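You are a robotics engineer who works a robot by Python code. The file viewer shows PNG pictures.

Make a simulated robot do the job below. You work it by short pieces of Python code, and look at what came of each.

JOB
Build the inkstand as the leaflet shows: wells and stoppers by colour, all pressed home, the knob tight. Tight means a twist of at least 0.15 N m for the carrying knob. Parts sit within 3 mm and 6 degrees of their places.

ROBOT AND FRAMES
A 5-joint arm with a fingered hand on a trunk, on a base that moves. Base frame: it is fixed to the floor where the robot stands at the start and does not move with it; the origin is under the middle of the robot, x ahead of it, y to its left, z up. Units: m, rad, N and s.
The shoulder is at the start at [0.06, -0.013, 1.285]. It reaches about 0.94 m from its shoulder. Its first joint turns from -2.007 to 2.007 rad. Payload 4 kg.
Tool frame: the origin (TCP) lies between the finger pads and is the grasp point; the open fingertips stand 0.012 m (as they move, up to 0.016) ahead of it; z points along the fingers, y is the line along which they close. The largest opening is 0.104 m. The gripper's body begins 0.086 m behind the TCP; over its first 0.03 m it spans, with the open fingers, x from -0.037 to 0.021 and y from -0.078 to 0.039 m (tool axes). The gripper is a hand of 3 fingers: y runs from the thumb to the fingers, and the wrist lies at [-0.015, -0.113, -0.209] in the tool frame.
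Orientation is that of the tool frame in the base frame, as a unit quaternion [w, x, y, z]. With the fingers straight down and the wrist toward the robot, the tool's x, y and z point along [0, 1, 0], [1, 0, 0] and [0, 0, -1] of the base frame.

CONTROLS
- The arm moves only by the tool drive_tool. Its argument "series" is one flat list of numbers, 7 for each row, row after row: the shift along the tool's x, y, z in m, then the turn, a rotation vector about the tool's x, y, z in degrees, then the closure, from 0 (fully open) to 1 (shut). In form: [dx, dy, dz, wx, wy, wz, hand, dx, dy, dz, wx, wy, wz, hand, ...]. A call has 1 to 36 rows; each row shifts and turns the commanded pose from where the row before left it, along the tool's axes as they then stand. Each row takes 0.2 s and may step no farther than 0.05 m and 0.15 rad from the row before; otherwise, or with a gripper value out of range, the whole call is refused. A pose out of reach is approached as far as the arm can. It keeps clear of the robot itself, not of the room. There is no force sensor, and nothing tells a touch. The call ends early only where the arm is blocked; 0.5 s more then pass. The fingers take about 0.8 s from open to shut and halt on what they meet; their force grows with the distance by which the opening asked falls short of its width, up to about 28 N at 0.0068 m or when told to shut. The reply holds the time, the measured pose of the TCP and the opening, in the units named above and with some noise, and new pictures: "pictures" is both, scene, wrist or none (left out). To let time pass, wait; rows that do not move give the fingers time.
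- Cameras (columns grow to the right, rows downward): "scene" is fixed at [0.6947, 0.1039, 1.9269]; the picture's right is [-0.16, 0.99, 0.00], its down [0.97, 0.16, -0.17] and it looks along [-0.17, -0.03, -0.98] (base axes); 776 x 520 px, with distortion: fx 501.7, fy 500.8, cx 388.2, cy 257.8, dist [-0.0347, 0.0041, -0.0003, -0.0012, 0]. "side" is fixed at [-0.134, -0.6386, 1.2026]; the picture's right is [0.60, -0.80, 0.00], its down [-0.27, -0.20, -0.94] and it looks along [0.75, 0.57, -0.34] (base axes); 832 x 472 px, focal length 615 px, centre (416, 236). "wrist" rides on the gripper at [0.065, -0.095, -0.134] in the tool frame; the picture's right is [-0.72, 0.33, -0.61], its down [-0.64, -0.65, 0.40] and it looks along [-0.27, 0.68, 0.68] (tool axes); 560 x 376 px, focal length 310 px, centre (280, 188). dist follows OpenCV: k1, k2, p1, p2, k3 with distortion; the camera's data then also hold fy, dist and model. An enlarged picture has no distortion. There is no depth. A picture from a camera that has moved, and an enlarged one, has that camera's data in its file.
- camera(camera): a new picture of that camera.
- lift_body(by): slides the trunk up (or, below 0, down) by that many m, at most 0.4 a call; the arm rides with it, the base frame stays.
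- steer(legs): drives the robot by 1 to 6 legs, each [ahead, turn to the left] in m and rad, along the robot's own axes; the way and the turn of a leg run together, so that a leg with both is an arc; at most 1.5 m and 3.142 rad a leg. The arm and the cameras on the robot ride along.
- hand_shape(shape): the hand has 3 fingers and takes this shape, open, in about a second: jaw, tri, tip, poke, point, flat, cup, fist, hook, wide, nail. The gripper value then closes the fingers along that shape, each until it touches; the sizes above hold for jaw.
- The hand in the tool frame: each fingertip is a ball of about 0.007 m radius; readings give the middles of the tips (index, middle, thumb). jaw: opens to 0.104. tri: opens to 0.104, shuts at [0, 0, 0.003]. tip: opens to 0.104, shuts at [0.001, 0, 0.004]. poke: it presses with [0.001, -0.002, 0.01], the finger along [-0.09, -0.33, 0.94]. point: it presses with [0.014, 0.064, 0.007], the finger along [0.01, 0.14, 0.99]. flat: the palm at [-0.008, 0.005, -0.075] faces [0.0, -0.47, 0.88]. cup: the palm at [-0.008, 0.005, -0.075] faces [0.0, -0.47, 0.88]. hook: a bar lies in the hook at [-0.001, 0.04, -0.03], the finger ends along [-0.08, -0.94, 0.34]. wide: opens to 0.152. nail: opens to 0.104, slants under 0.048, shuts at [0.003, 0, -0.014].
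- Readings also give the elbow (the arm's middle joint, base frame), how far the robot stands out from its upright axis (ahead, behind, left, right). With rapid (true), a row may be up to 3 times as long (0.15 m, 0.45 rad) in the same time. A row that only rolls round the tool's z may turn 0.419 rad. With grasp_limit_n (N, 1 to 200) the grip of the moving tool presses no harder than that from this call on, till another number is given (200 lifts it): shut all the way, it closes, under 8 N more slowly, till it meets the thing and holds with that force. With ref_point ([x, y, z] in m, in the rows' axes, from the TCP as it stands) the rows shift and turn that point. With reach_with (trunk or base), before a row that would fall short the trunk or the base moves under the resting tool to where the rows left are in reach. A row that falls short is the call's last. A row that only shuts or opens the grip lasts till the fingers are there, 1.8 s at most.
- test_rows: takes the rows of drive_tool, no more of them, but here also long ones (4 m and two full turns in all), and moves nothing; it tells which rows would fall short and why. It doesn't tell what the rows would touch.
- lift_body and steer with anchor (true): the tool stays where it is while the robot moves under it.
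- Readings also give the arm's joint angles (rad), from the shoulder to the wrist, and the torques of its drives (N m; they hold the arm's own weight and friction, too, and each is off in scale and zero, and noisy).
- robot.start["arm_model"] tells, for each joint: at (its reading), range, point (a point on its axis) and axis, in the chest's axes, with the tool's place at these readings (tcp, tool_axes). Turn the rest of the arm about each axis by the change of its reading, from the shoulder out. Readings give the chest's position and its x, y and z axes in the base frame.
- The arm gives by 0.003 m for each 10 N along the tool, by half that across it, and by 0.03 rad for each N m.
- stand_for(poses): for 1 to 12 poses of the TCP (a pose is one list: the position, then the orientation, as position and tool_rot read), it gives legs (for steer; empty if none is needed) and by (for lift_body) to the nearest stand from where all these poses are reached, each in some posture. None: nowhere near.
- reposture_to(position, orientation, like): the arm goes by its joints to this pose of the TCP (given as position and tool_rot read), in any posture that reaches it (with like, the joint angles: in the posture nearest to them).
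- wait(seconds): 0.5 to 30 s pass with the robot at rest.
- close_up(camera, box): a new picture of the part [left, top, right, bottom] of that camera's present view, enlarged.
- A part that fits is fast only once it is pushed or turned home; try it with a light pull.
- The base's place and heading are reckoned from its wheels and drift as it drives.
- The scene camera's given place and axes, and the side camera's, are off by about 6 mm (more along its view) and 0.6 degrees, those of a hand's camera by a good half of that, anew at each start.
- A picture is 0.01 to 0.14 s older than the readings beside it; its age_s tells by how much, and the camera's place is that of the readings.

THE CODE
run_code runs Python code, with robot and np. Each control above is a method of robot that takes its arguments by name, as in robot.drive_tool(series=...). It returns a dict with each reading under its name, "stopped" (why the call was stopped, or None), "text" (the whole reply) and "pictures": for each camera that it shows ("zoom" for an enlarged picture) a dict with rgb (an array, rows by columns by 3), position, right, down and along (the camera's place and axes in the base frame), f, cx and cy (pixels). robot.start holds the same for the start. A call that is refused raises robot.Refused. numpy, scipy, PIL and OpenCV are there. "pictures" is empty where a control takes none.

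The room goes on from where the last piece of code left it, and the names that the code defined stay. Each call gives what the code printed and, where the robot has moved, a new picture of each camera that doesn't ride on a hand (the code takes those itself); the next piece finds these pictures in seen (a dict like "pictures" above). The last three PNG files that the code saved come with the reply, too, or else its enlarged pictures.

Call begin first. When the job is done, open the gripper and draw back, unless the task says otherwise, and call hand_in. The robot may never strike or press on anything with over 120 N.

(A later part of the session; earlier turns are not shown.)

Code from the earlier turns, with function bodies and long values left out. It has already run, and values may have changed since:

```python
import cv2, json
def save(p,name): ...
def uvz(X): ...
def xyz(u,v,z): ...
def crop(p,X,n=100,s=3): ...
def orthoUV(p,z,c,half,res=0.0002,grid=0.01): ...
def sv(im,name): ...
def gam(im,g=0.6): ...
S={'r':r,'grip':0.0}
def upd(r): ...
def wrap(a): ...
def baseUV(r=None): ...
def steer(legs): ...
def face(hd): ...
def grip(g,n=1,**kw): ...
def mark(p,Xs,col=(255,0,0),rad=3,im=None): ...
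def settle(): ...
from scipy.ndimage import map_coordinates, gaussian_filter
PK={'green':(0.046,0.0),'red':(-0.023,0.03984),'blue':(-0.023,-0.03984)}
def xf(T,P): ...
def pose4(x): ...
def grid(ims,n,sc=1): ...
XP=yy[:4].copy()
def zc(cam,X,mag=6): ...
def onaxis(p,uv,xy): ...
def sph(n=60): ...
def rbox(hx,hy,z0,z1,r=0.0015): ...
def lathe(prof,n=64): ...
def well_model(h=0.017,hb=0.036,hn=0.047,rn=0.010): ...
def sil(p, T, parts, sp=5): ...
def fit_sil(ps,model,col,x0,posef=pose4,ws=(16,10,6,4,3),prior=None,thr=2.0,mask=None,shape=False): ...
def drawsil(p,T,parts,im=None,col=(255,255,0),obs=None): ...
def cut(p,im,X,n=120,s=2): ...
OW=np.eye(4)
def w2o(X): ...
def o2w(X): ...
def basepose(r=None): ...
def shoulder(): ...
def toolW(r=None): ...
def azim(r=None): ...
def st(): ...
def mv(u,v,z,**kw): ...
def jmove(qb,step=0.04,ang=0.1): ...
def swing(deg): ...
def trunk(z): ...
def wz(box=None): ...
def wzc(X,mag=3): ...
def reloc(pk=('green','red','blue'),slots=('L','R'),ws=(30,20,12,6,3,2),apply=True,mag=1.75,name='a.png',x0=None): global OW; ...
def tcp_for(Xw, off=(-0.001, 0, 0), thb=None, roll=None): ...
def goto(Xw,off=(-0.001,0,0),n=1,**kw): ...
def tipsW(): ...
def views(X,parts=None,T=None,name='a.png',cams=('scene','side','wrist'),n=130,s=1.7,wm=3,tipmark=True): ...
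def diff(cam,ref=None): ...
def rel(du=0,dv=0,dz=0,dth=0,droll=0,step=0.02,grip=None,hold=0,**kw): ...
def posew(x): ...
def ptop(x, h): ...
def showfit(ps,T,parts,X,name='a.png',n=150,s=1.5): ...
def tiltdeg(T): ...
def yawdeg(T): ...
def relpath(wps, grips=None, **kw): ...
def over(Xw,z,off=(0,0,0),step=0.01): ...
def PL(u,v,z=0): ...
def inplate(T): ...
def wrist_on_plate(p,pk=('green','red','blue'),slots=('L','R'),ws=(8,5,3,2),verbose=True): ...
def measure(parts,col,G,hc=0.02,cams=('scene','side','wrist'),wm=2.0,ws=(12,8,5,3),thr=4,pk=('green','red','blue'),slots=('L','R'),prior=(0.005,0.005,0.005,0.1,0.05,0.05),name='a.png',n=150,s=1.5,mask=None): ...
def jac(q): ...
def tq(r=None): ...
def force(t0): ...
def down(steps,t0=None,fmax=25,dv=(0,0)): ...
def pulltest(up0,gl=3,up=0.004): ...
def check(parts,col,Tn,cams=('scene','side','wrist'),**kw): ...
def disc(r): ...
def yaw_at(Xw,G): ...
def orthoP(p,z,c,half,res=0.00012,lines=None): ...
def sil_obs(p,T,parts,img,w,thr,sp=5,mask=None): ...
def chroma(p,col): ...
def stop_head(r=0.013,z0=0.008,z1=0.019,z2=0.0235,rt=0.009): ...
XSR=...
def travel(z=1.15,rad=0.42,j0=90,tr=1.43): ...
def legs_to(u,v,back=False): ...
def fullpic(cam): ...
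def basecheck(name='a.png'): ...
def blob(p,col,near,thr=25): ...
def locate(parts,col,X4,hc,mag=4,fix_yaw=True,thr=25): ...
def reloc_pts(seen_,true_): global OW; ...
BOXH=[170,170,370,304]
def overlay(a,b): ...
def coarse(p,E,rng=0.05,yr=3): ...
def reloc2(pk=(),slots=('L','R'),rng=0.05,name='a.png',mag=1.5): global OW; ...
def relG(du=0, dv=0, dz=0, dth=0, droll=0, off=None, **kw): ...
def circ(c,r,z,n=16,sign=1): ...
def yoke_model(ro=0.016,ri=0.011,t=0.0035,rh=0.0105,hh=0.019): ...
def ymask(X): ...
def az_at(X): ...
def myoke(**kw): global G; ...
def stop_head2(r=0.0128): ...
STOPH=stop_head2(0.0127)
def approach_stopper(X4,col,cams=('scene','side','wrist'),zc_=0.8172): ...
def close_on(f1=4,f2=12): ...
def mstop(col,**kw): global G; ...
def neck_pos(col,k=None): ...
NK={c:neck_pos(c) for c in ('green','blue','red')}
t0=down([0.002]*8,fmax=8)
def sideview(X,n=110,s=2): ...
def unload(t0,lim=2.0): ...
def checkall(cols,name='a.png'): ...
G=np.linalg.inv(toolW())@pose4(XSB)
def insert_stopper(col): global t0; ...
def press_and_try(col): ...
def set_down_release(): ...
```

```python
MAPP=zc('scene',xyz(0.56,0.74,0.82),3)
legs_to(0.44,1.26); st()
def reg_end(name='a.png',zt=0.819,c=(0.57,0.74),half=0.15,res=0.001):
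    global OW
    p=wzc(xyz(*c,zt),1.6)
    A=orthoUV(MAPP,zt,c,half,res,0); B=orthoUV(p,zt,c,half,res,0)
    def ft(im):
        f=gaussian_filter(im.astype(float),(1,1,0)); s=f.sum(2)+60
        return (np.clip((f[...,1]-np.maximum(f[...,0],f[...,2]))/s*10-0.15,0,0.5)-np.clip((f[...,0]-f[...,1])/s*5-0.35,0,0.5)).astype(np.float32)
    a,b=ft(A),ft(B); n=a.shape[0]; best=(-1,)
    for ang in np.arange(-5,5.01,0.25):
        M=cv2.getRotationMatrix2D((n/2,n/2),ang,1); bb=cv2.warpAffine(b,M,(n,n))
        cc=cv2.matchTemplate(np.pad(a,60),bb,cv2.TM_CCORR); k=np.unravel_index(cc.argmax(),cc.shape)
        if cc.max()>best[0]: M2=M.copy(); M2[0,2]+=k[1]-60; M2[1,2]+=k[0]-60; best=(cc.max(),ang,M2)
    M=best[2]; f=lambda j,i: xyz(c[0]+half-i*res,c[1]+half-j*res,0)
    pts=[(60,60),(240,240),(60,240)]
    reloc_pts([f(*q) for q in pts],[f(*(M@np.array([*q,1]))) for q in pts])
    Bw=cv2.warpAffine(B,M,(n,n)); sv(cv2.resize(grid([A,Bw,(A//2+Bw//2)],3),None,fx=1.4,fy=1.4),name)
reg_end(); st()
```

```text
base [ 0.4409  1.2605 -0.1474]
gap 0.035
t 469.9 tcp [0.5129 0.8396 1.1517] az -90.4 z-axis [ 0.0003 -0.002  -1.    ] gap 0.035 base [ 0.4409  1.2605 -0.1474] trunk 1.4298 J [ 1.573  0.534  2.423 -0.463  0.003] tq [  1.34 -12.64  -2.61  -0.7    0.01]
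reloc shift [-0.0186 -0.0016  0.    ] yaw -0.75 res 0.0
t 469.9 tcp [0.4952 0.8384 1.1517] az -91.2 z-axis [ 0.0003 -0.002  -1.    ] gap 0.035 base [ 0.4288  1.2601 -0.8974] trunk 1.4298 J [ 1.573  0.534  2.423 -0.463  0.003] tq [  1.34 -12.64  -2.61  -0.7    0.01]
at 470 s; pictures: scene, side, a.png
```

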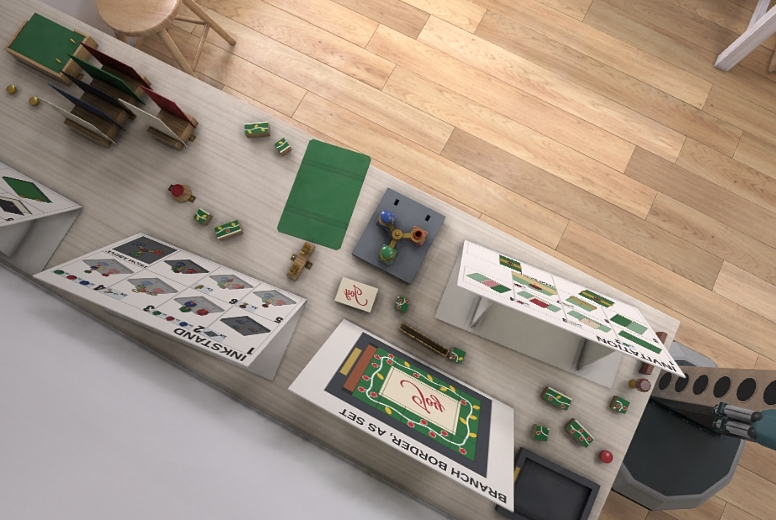

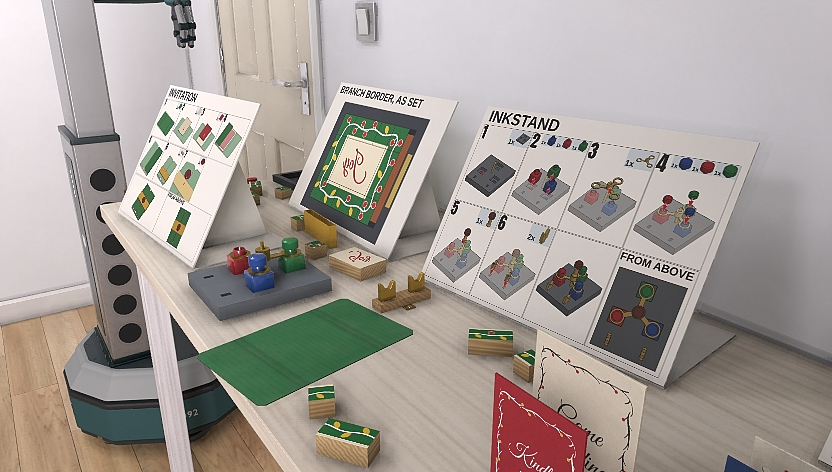

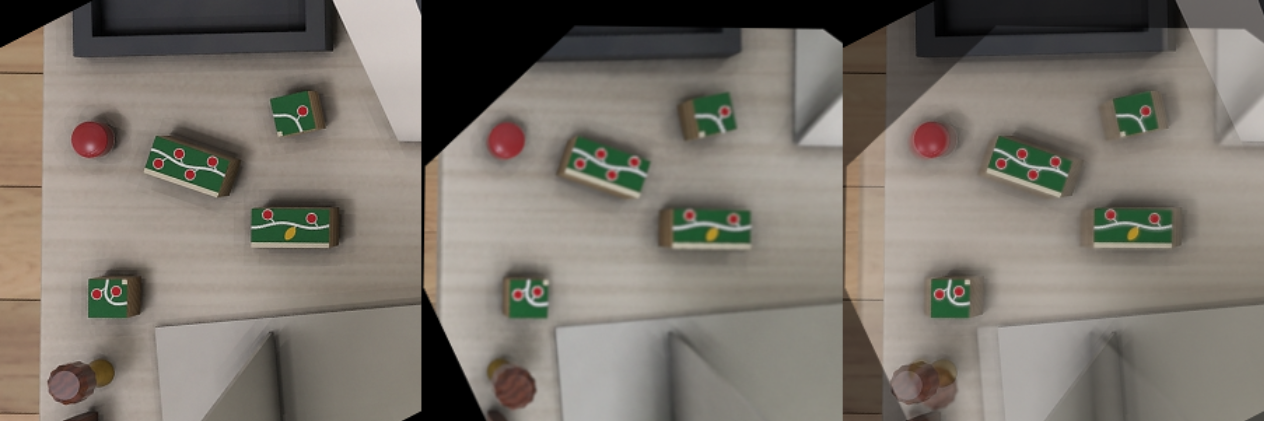

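```python
mv(0.56,0.85,1.12); mv(0.56,0.87,0.98); trunk(1.38)
Xk=xyz(0.451,0.828,0.83); KV=[]
for u,v,z in [(0.47,0.90,0.92),(0.44,0.93,0.88)]:
    mv(u,v,z); settle(); KV.append(wzc(Xk,3))
pk0=zc('scene',Xk)
sv(grid([gam(mark(p,[xyz(0.451,0.828,0.80)]),0.7) for p in KV]+[gam(crop(mark(pk0,[xyz(0.451,0.828,0.80)]) and pk0 if False else pk0,Xk,94,2),0.7)],3),'a.png'); st()
```

```text
t 478.1 tcp [0.4398 0.9288 0.8787] az -100.2 z-axis [ 0.  0. -1.] gap 0.035 base [ 0.4245  1.2591 -0.8504] trunk 1.3788 J [ 1.737  1.332  2.255 -1.089 -0.002] tq [  0.72 -14.92   1.68  -0.69   0.  ]
at 478 s; pictures: scene, side, a.png
```

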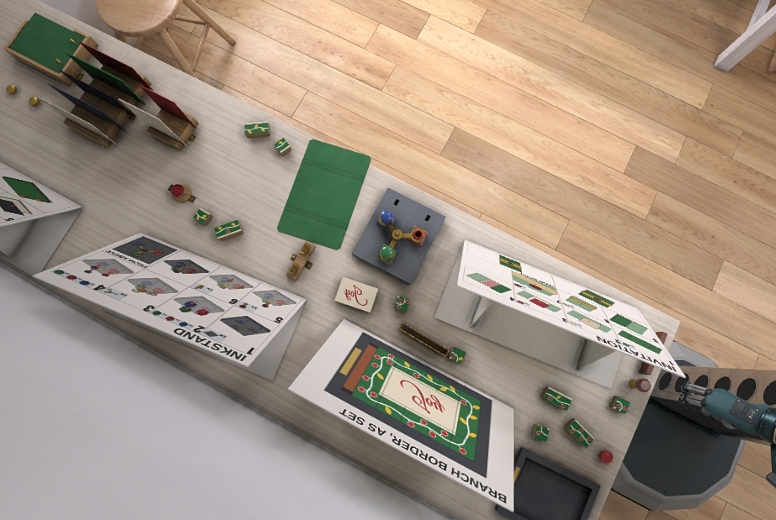

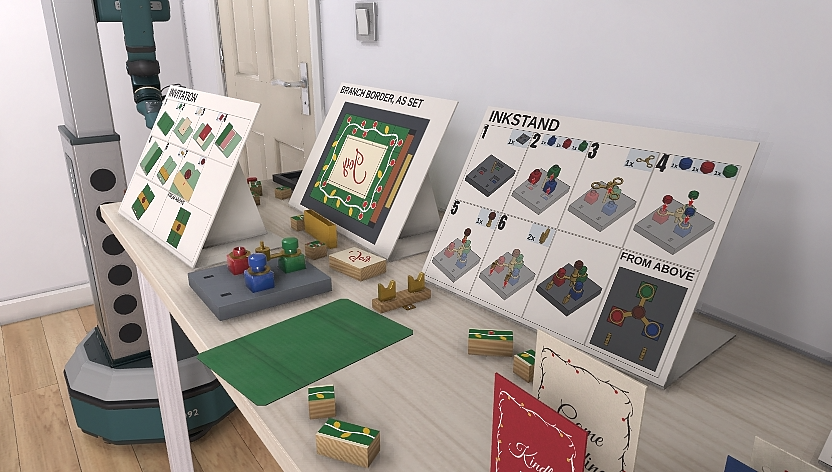

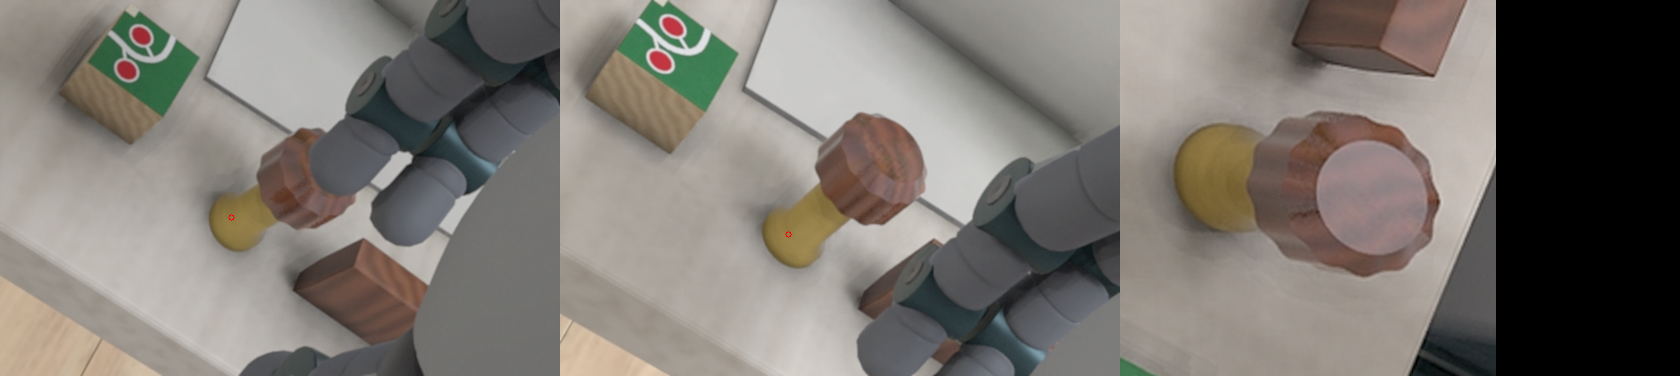

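```python
chroma1=chroma
def chroma(p,col):
    if col=='knob':
        im=gaussian_filter(np.asarray(p['rgb'],float),(0.8,0.8,0)); s=im.sum(2)+60
        return (im[...,0]-im[...,2])/s*300-im.mean(2)*0.3
    return chroma1(p,col)
def knob_model(r=0.0148,z0=0.036,z1=0.050,z2=0.056,rt=0.010,rf=0.010,rs=0.007): return [lathe([(r-0.003,z0-0.003),(r,z0),(r,z1),(rt,z2)]),lathe([(rf,0),(rf,0.003),(rs,0.007)]),lathe([(rs,0.005),(rs,z0)])]
ps=[KV[1],KV[0],pk0]
x=fit_sil(ps,lambda x:knob_model(*x[4:11]),'knob',[*xyz(0.451,0.828,0.80),0,0.0148,0.036,0.050,0.056,0.010,0.010,0.007],prior=[0.003,0.003,0.0003,0.0001,0.002,0.01,0.01,0.01,0.001,0.001,0.001],shape=True,ws=(16,10,6,4,3),thr=1.5)
print(uvz(x[:3]),x[4:],S['fit']); XK=x[:4].copy(); KNOB=knob_model(*x[4:11]); showfit(ps,pose4(x),KNOB,x[:3]+[0,0,0.03],n=150,s=1.5,name='c.png')
mv(0.50,0.92,0.93); mv(0.61,0.86,0.92); trunk(1.36)
ps=approach_stopper(XSR,'red',cams=('scene','side','wrist'))
```

```text
[0.4498 0.8295 0.8004] [0.0138 0.0378 0.0497 0.0537 0.0101 0.0095 0.0067] (np.float64(0.62), [100, 69, 35])
wrist sees it off [-0.0021  0.0009 -0.    ] (np.float64(0.25), [62])
t 487.5 tcp [0.6203 0.8266 0.8176] az -74.5 z-axis [ 0.  0. -1.] gap 0.0381 base [ 0.4262  1.259  -0.8504] trunk 1.3622 J [ 1.285  1.398  1.855 -0.757  0.002] tq [  0.82 -17.26  -0.75  -0.69   0.01]
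at 487 s; pictures: scene, side, c.png, b.png, a.png
```

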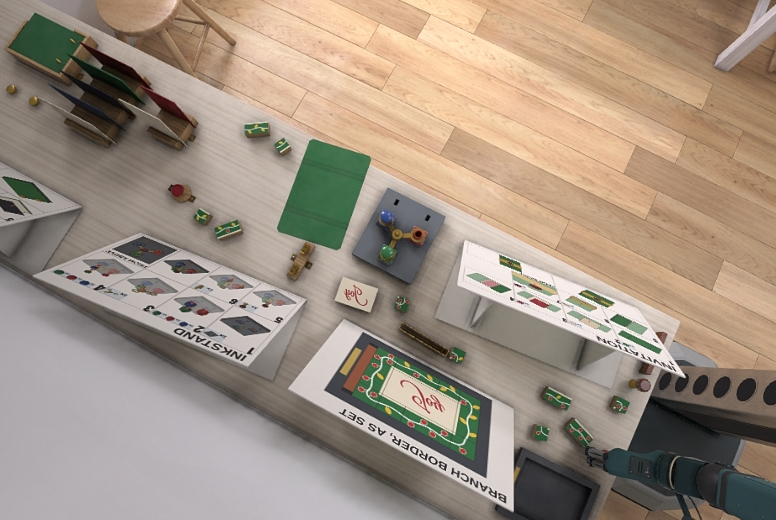

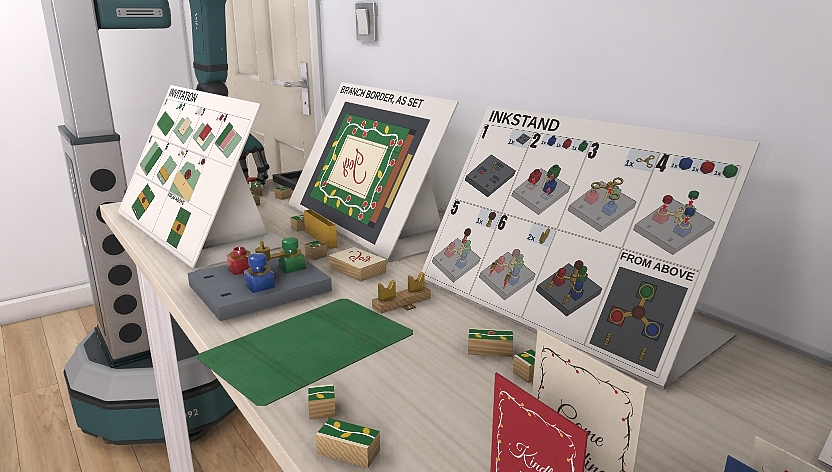

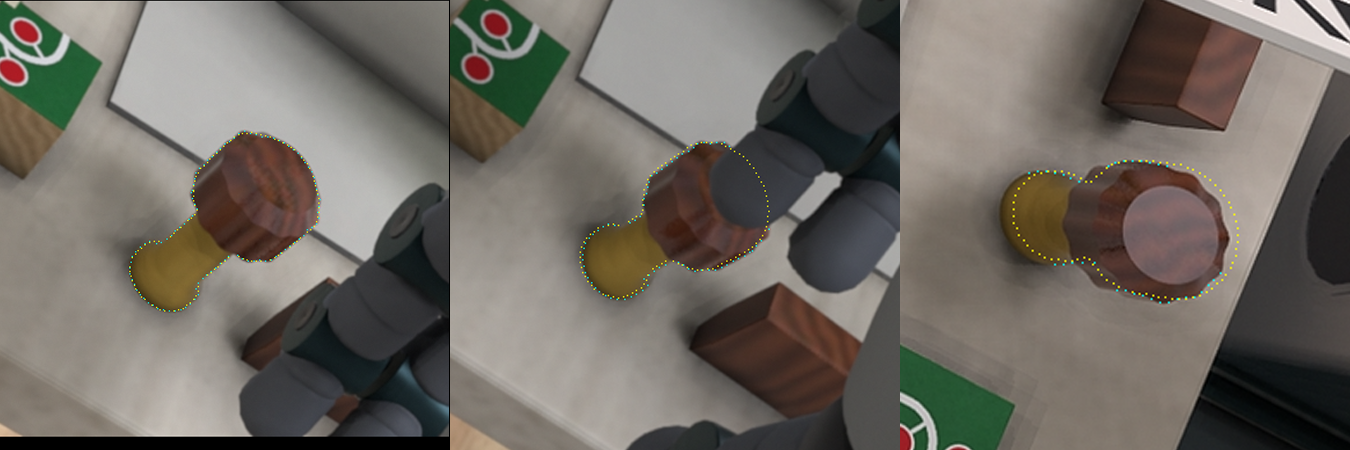

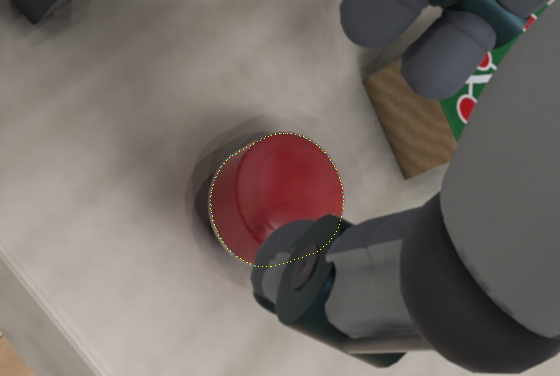

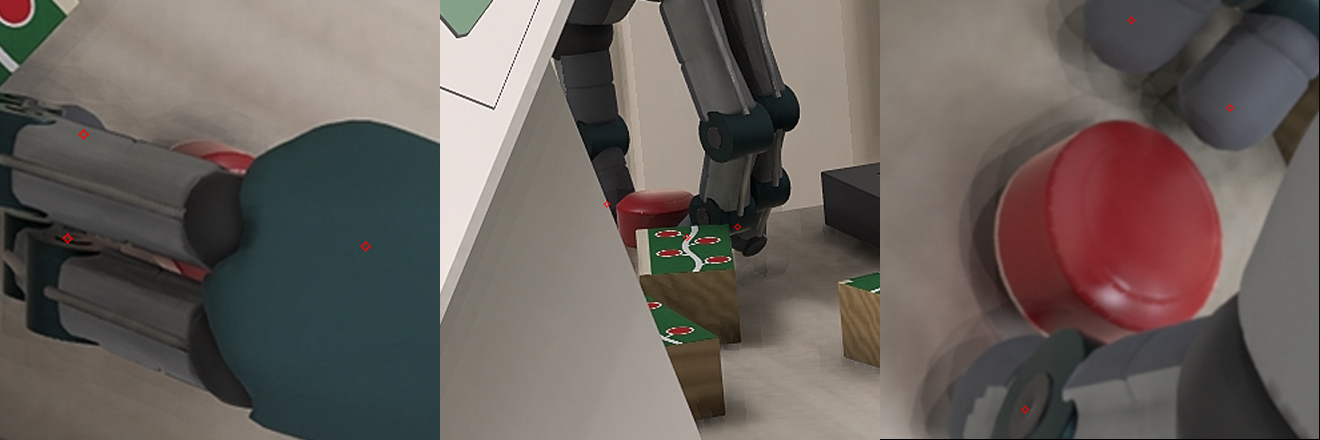

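```python
def centre_on(parts,col,X4,hc,want=(0,0.001),n=3,thr=20,mag=3,tol=0.0008):
    for i in range(n):
        x,p,im=locate(parts,col,X4,hc,mag=mag,thr=thr); t=xf(np.linalg.inv(p['T']),x[:3]+[0,0,hc])[0]; print('in tool',(t*1000).round(1),S['fit'])
        e=np.array([t[0]-want[0],t[1]-want[1],0])
        if np.abs(e).max()<tol: break
        d=uvz(p['T'][:3,:3]@e); rel(d[0],d[1],0); settle()
    sv(im,'b.png'); return x
x=centre_on(STOPH,'red',XSR,0.0143); st()
close_on(); G=np.linalg.inv(toolW())@pose4(x)
rel(0,0,0.015,step=0.005); settle(); print(S['r']['finger_gap'],S['r']['fingertips']); HOLD=wz(BOXH); save(HOLD,'a.png')
```

```text
in tool [-0.5 -1.   4.7] (np.float64(0.25), [85])
in tool [-0.8  0.5  3.7] (np.float64(0.5), [89])
t 488.4 tcp [0.6206 0.8296 0.8168] az -74.5 z-axis [ 0.0019  0.0006 -1.    ] gap 0.0381 base [ 0.4262  1.259  -0.8504] trunk 1.3622 J [ 1.285  1.398  1.861 -0.763  0.002] tq [  0.86 -17.35  -0.64  -0.73   0.03]
0.0204 [[0.009, 0.0149, 0.0034], [-0.0091, 0.0176, 0.0033], [0.0, -0.0181, 0.0031]]
0.0177 [[0.009, 0.0142, 0.0046], [-0.0084, 0.0179, 0.0047], [-0.0002, -0.0181, 0.0031]]
0.018 [[0.0083, 0.0133, 0.0041], [-0.0084, 0.0179, 0.0047], [-0.0002, -0.0181, 0.0031]]
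at 492 s; pictures: scene, side, b.png, a.png
```

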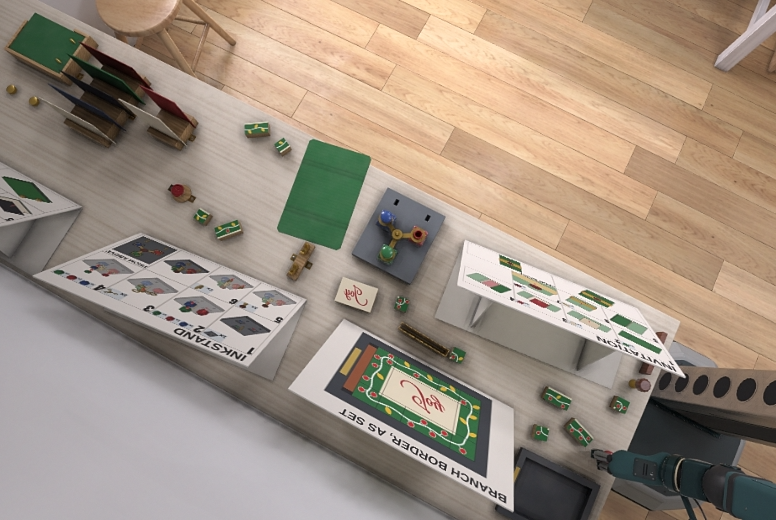

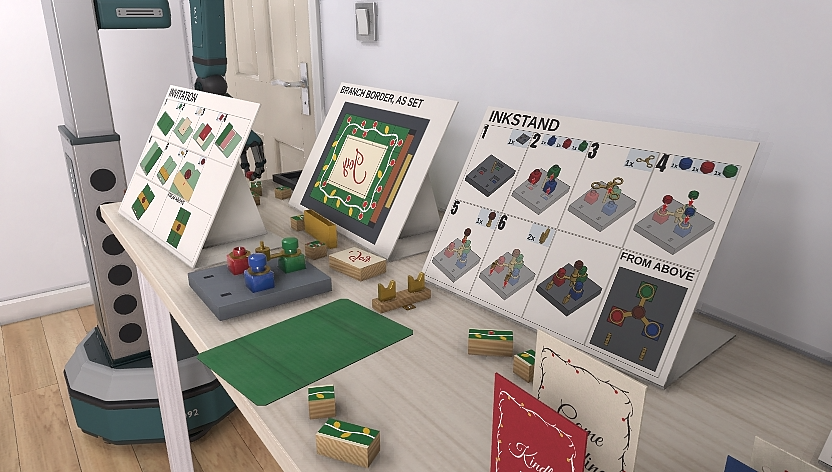

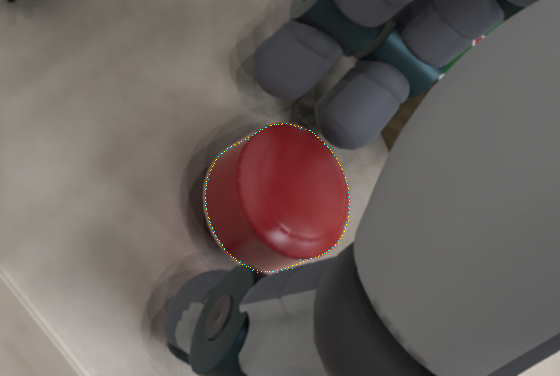

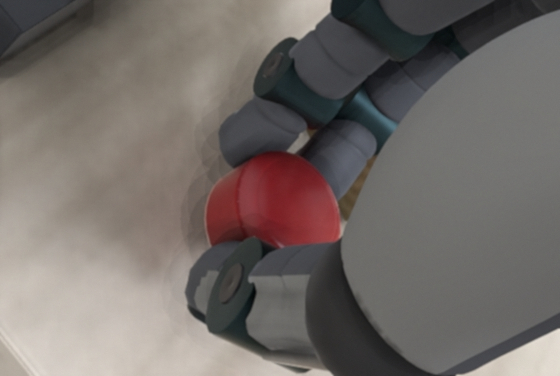

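```python
upd(robot.wait(seconds=15)); print(S['r']['finger_gap'],S['r']['fingertips']); b=wz(BOXH); sv(grid([b['rgb'],gam(overlay(HOLD,b))],2),'a.png')
```

```text
0.018 [[0.01, 0.0134, 0.0047], [-0.0093, 0.0179, 0.0029], [-0.0002, -0.0181, 0.0031]]
at 507 s; pictures: scene, side, a.png
```

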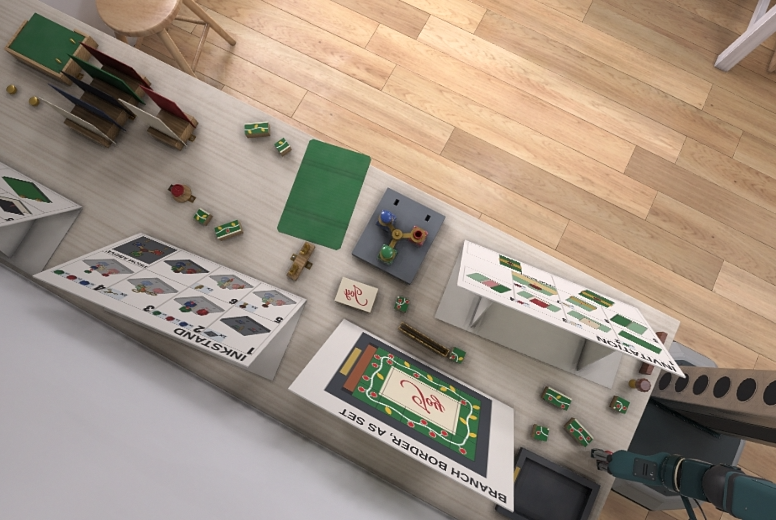

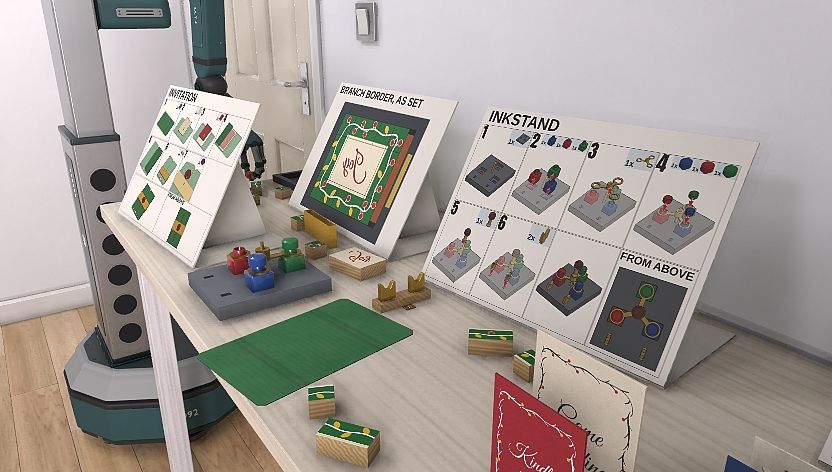

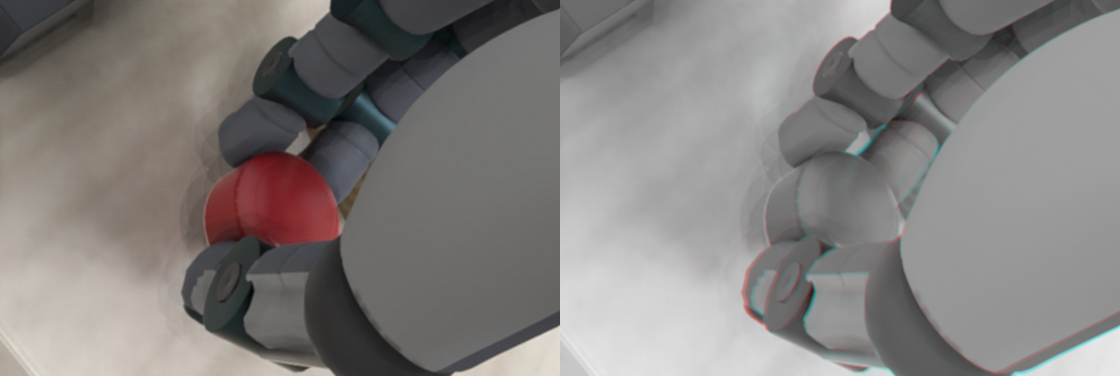

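```python
def go_front(vb,z=1.16):
    travel(z=z); steer([[-0.16-baseUV()[0],0]]); print(baseUV(),S['r']['finger_gap']); legs_to(-0.16,vb,back=True); st()
rel(0,0,0.08,step=0.015); go_front(-0.01)
mv(0.33,0.08,1.12); trunk(1.31); mv(0.32,0.11,0.97); settle(); reloc2(rng=0.06); st()
b=wz(BOXH); sv(grid([b['rgb'],gam(overlay(HOLD,b))],2),'b.png')
```

```text
[-0.172   1.2687 -0.7633] 0.018
base [-0.1176  0.0092 92.7886]
gap 0.0162
t 527.4 tcp [0.3014 0.108  1.1605] az 2.8 z-axis [ 0.0045  0.0066 -1.    ] gap 0.0162 base [-0.1176  0.0092 92.7886] trunk 1.4271 J [ 1.566  0.499  2.426 -0.435  0.007] tq [  0.76 -12.15  -2.91  -0.69   0.  ]
coarse [-0.022  0.     0.   ] -1.0000000000000013
plate seen off by [ 0.001   0.0011 -0.0003] yaw -0.07 res 0.26 71
t 531.7 tcp [0.3407 0.1072 0.9704] az 4.3 z-axis [ 0.0028  0.0006 -1.    ] gap 0.0172 base [-0.0942  0.0007 93.8477] trunk 1.3114 J [ 1.564  0.766  2.3   -0.572  0.   ] tq [  0.83 -14.79  -1.92  -0.71   0.03]
at 532 s; pictures: scene, side, a.png, b.png
```

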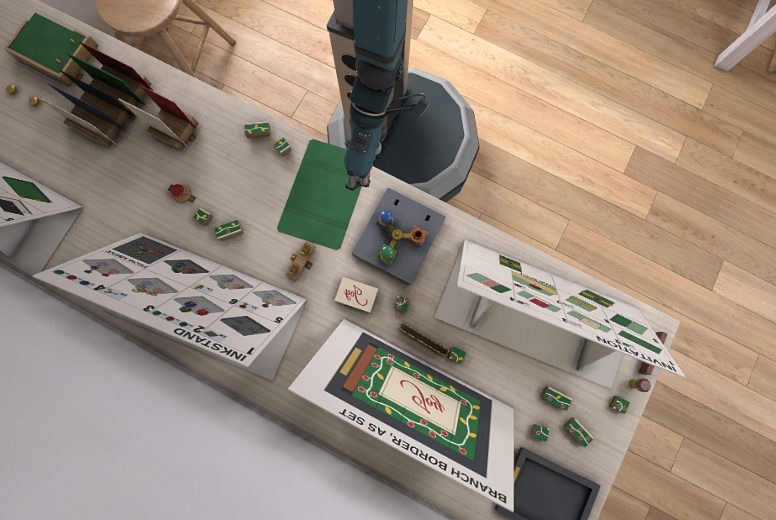

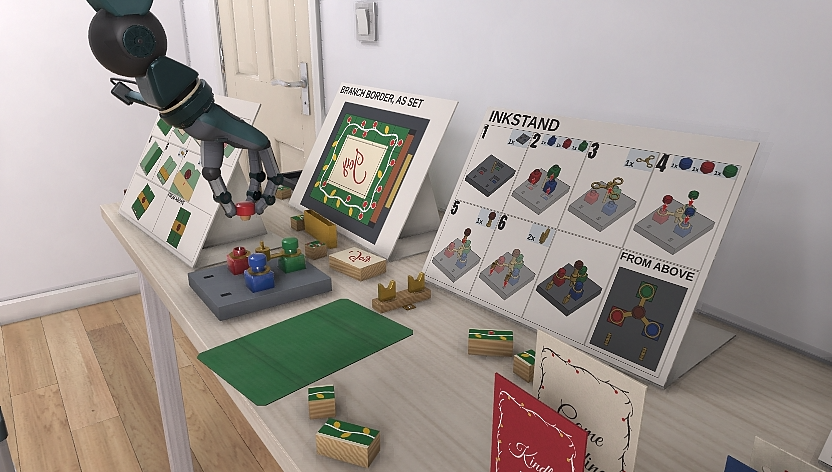

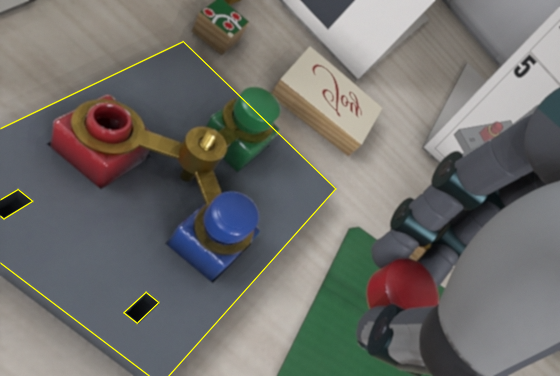

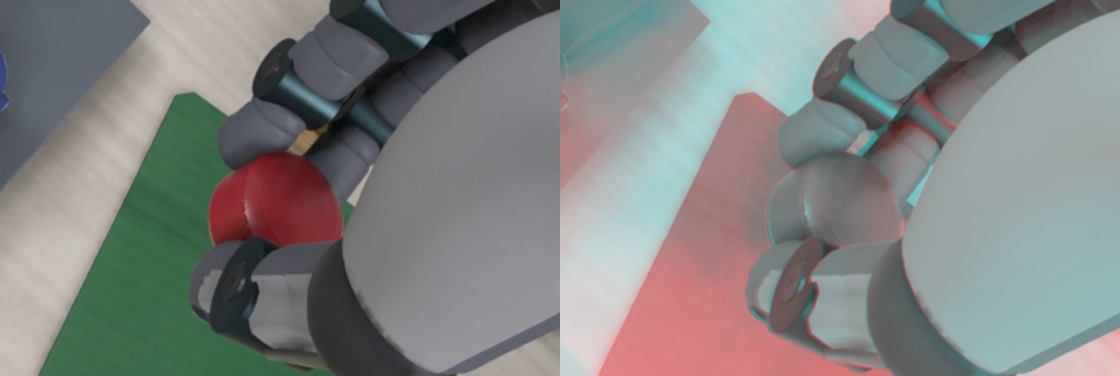

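```python
def face(hd,tol=0.7):
    for i in range(3):
        d=wrap(np.radians(hd-baseUV()[2]))
        if abs(d)<np.radians(tol): break
        steer([[0,d]])
NK['red']=neck_pos('red'); print(NK['red']*1000)
G[:3,3]=[-0.003,0.0005,G[2,3]]
goto(PL(*PK['red'],0.085),off=G[:3,3],step=0.02); over(PL(*PK['red']),XP[2]+0.05,off=G[:3,3]); over(PL(*PK['red']),XP[2]+0.041,off=G[:3,3]); settle(); st()
pos,yaw,tilt=mstop('red',prior=(0.004,0.004,0.004,0.0001,0.03,0.03))
```

```text
[-23.3623  39.8609 -11.6049]
t 536.2 tcp [0.3771 0.2558 0.8823] az 20.8 z-axis [ 0.0053  0.002  -1.    ] gap 0.0173 base [-0.0941  0.0009 93.8477] trunk 1.3114 J [ 1.278  1.082  1.936 -0.527 -0.002] tq [  0.77 -17.43  -2.23  -0.69   0.02]
wrist sees plate off [-0.0007  0.0008  0.002 ] -0.01 0.12 32
in plate: pos mm [-22.2207  40.076   40.7129] yaw 113.7 tilt [1.5 1.5] (np.float64(0.31), [0, 50, 39])
at 536 s; pictures: scene, side, a.png
```

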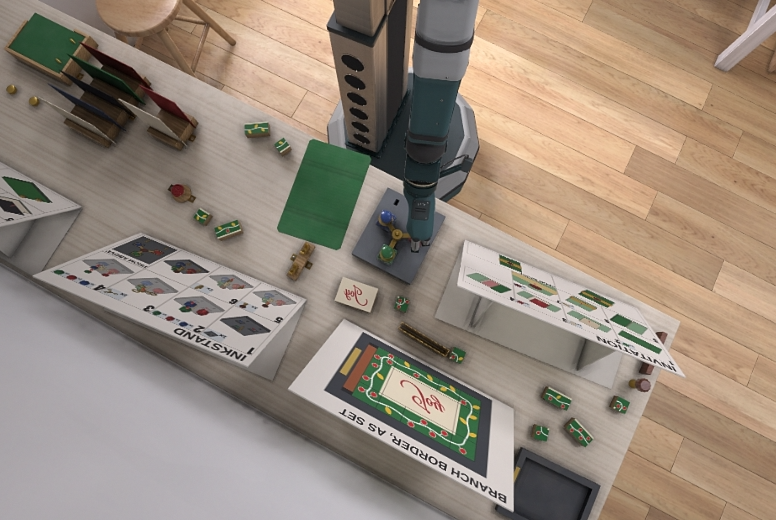

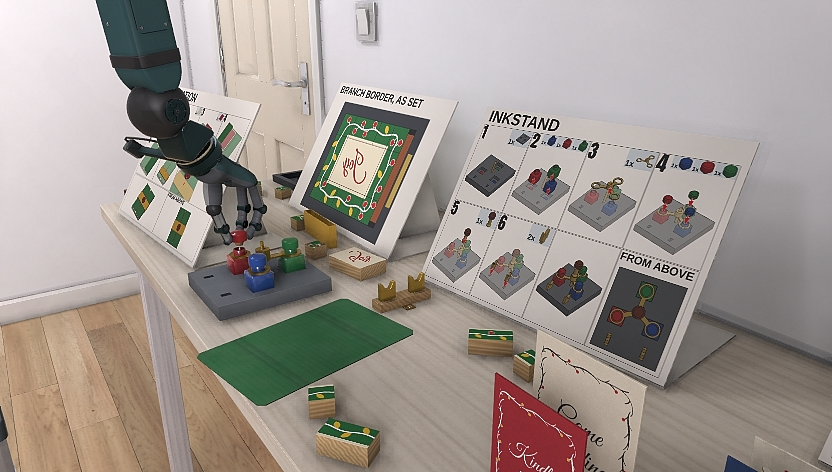

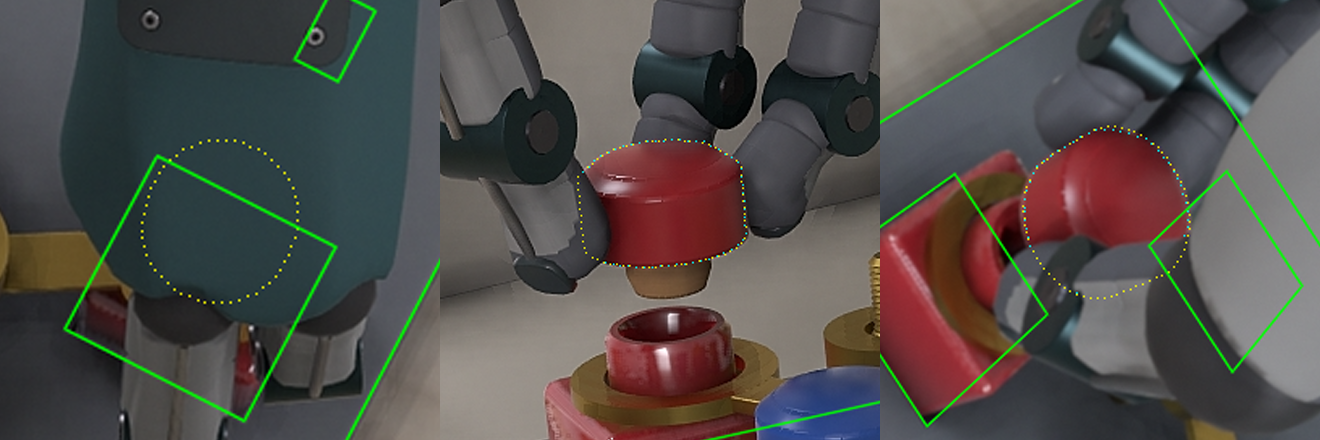

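```python
pos,yaw,tilt=insert_stopper('red')
```

```text
wrist sees plate off [0.0001 0.0009 0.001 ] 0.13 0.28 33
in plate: pos mm [-21.9746  39.9288  36.3451] yaw 113.7 tilt [1.3 1.7] (np.float64(0.26), [0, 50, 40])
wrist sees plate off [-0.0003  0.0014  0.0004] 0.18 0.27 33
in plate: pos mm [-23.7845  40.2856  36.4881] yaw 113.9 tilt [1.1 1.8] (np.float64(0.26), [0, 50, 39])
cmd 2.0 got 0.6 uv [0.3757 0.2555] F [-0.6  0.2  0.3] gap 0.0172
cmd 4.0 got 3.2 uv [0.3756 0.2562] F [-0.1  0.6 -0.3] gap 0.0162
cmd 6.0 got 5.6 uv [0.3754 0.2561] F [0.7 0.2 1.3] gap 0.0169
cmd 8.0 got 7.4 uv [0.3743 0.2566] F [0.  0.8 0.1] gap 0.0169
cmd 10.0 got 9.1 uv [0.375 0.256] F [-0.5  0.6  0.4] gap 0.0169
cmd 12.0 got 10.2 uv [0.3749 0.2559] F [-0.7  0.1  3.6] gap 0.0174
cmd 14.0 got 10.6 uv [0.3751 0.2561] F [-0.9 -0.2  7.1] gap 0.018
wrist sees plate off [-0.0004  0.0003  0.0007] 0.14 0.23 31
in plate: pos mm [-23.3594  40.219   26.4049] yaw 113.9 tilt [0.6 1.1] (np.float64(0.25), [0, 50, 38])
at 542 s; pictures: scene, side, b.png, a.png
```

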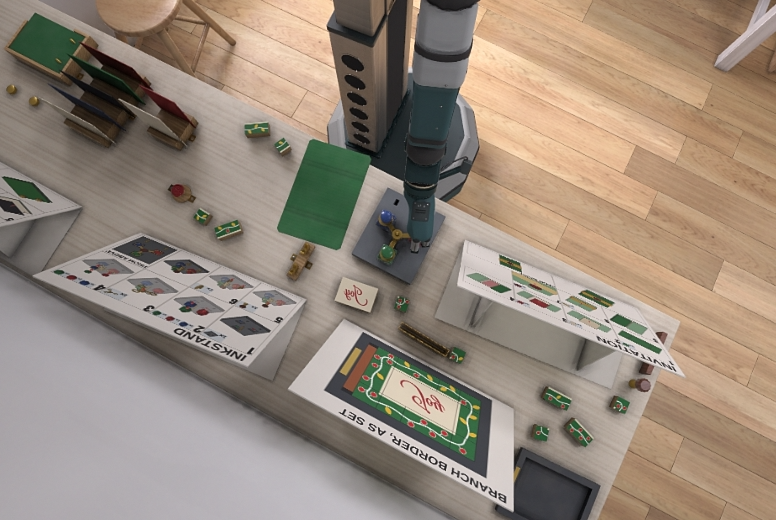

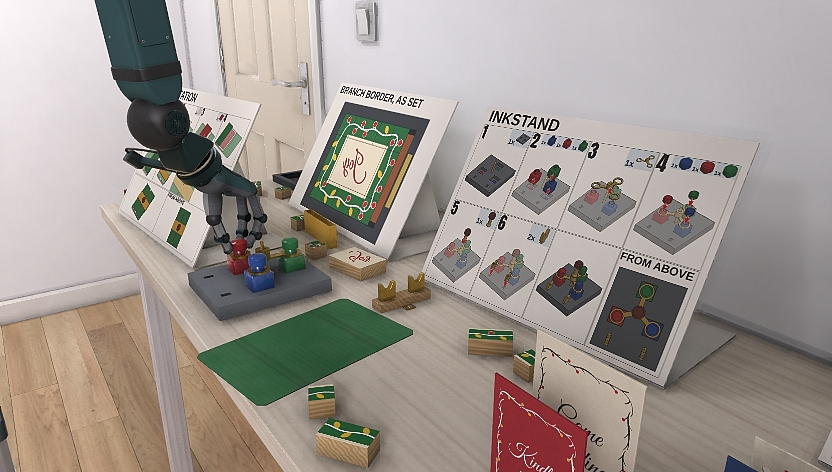

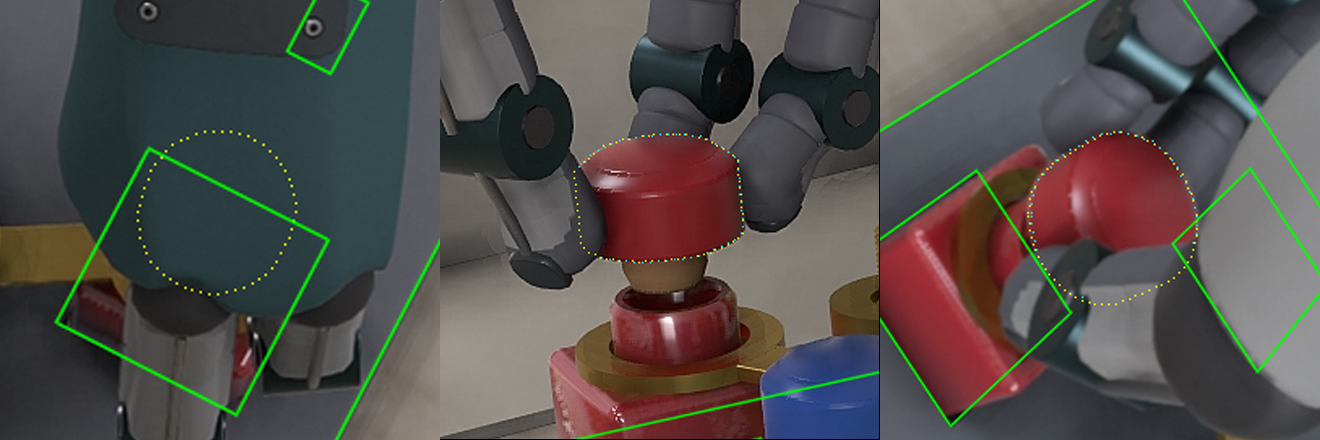

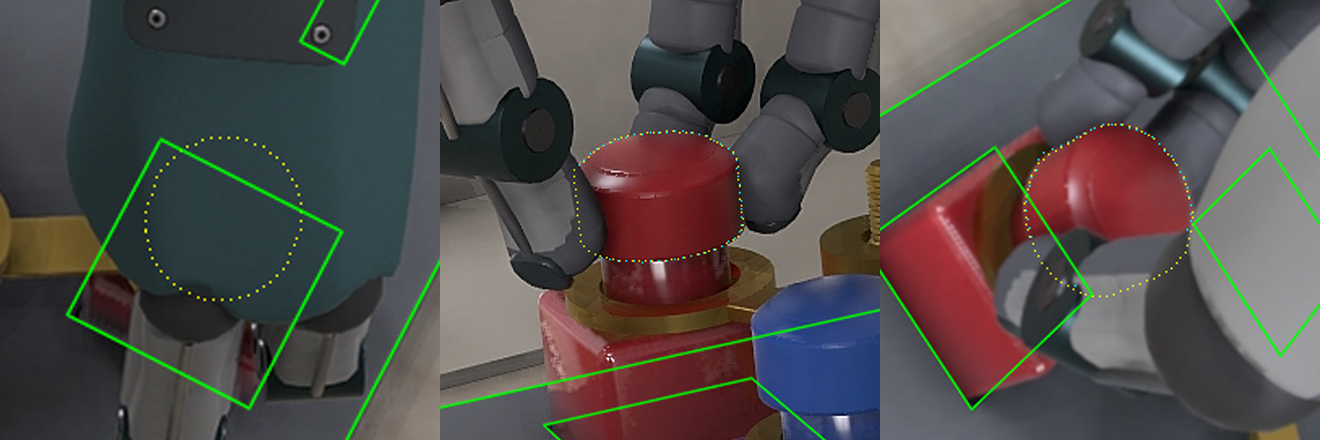

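```python
press_and_try('red')
```

```text
cmd 2.0 got 0.7 uv [0.375  0.2576] F [-1.7  0.5 10.6] gap 0.0156
cmd 4.0 got 1.0 uv [0.3753 0.2579] F [-3.1 -0.3 13.6] gap 0.0158
cmd 6.0 got 2.3 uv [0.3746 0.2569] F [-2.4  0.9 17.1] gap 0.0161
cmd 8.0 got 2.7 uv [0.3746 0.2569] F [-3.8  0.7 22.7] gap 0.0162
cmd 10.0 got 1.3 uv [0.3744 0.257 ] F [-3.   1.8 25.8] gap 0.0163
unloaded [1.7 2.7 0.3] [0.3742 0.2562 0.8664]
[ 1.4948  1.1211 -2.8565] [0.374  0.2565 0.8695]
at 549 s; pictures: scene, side, a.png
```

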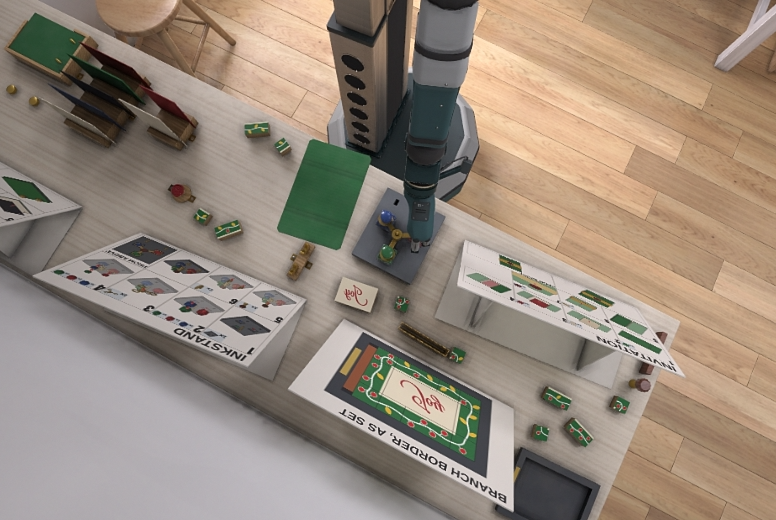

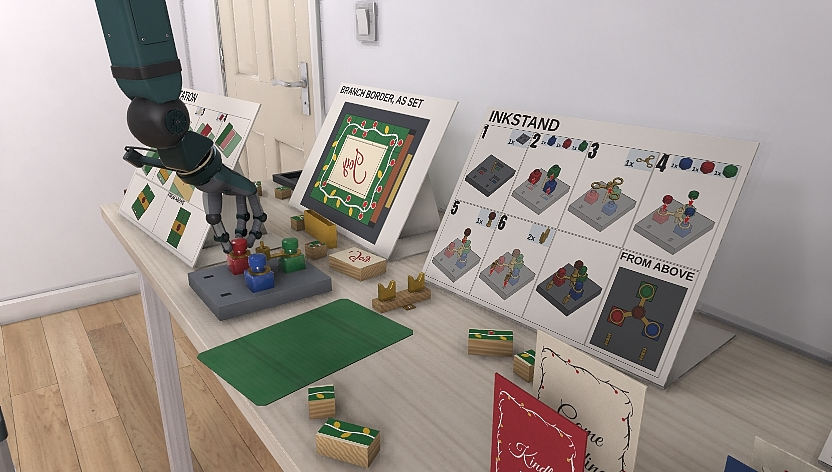

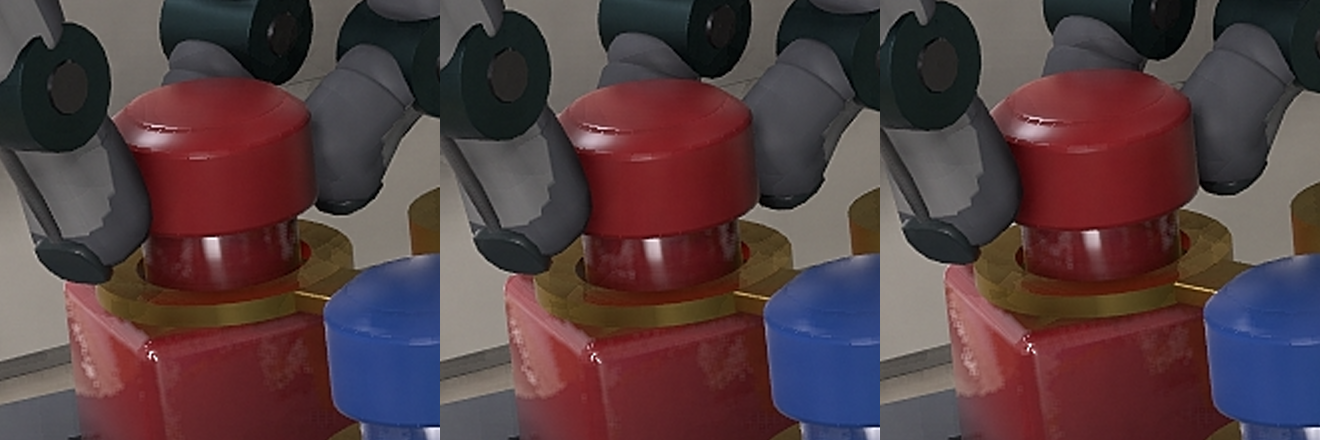

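```python
X=PL(*PK['red'],0.033); i0=sideview(X); rel(0,0,0.002); i1=sideview(X); print(force(t0))
rel(0,0,-0.002); set_down_release(); i2=sideview(X); sv(grid([i0,i1,i2],3),'b.png')
mv(0.33,0.11,0.97); settle(); reloc(pk=(),ws=(6,4,3,2),name='c.png',mag=1.5); checkall(['green','blue','red'])
```

```text
[ 0.8346  0.6059 -2.5057]
cmd 2.0 got 2.8 uv [0.375  0.2567] F [-0.6  0.1  4. ] gap 0.0167
cmd 4.0 got 3.2 uv [0.3751 0.2565] F [-2.3  2.2  8.3] gap 0.0167
unloaded [0.9 3.9 1.7] [0.3749 0.2562 0.8662]
plate seen off by [-0.     -0.0001 -0.0006] yaw -0.02 res 0.20 83
yoke [ 0.3  0.2 24.3] 0.2 [0.  0.1] (np.float64(0.36), [127, 138])
green stopper off [-0.8 -1.3 -0. ] [0.8 0.8] (np.float64(0.34), [40, 56])
blue stopper off [ 0.4  1.1 -0.3] [-0.8  0. ] (np.float64(0.46), [40, 61])
red stopper off [ 0.1  0.1 -0.4] [-0.2  0.9] (np.float64(0.26), [41, 57])
at 558 s; pictures: scene, side, b.png, c.png, a.png
```

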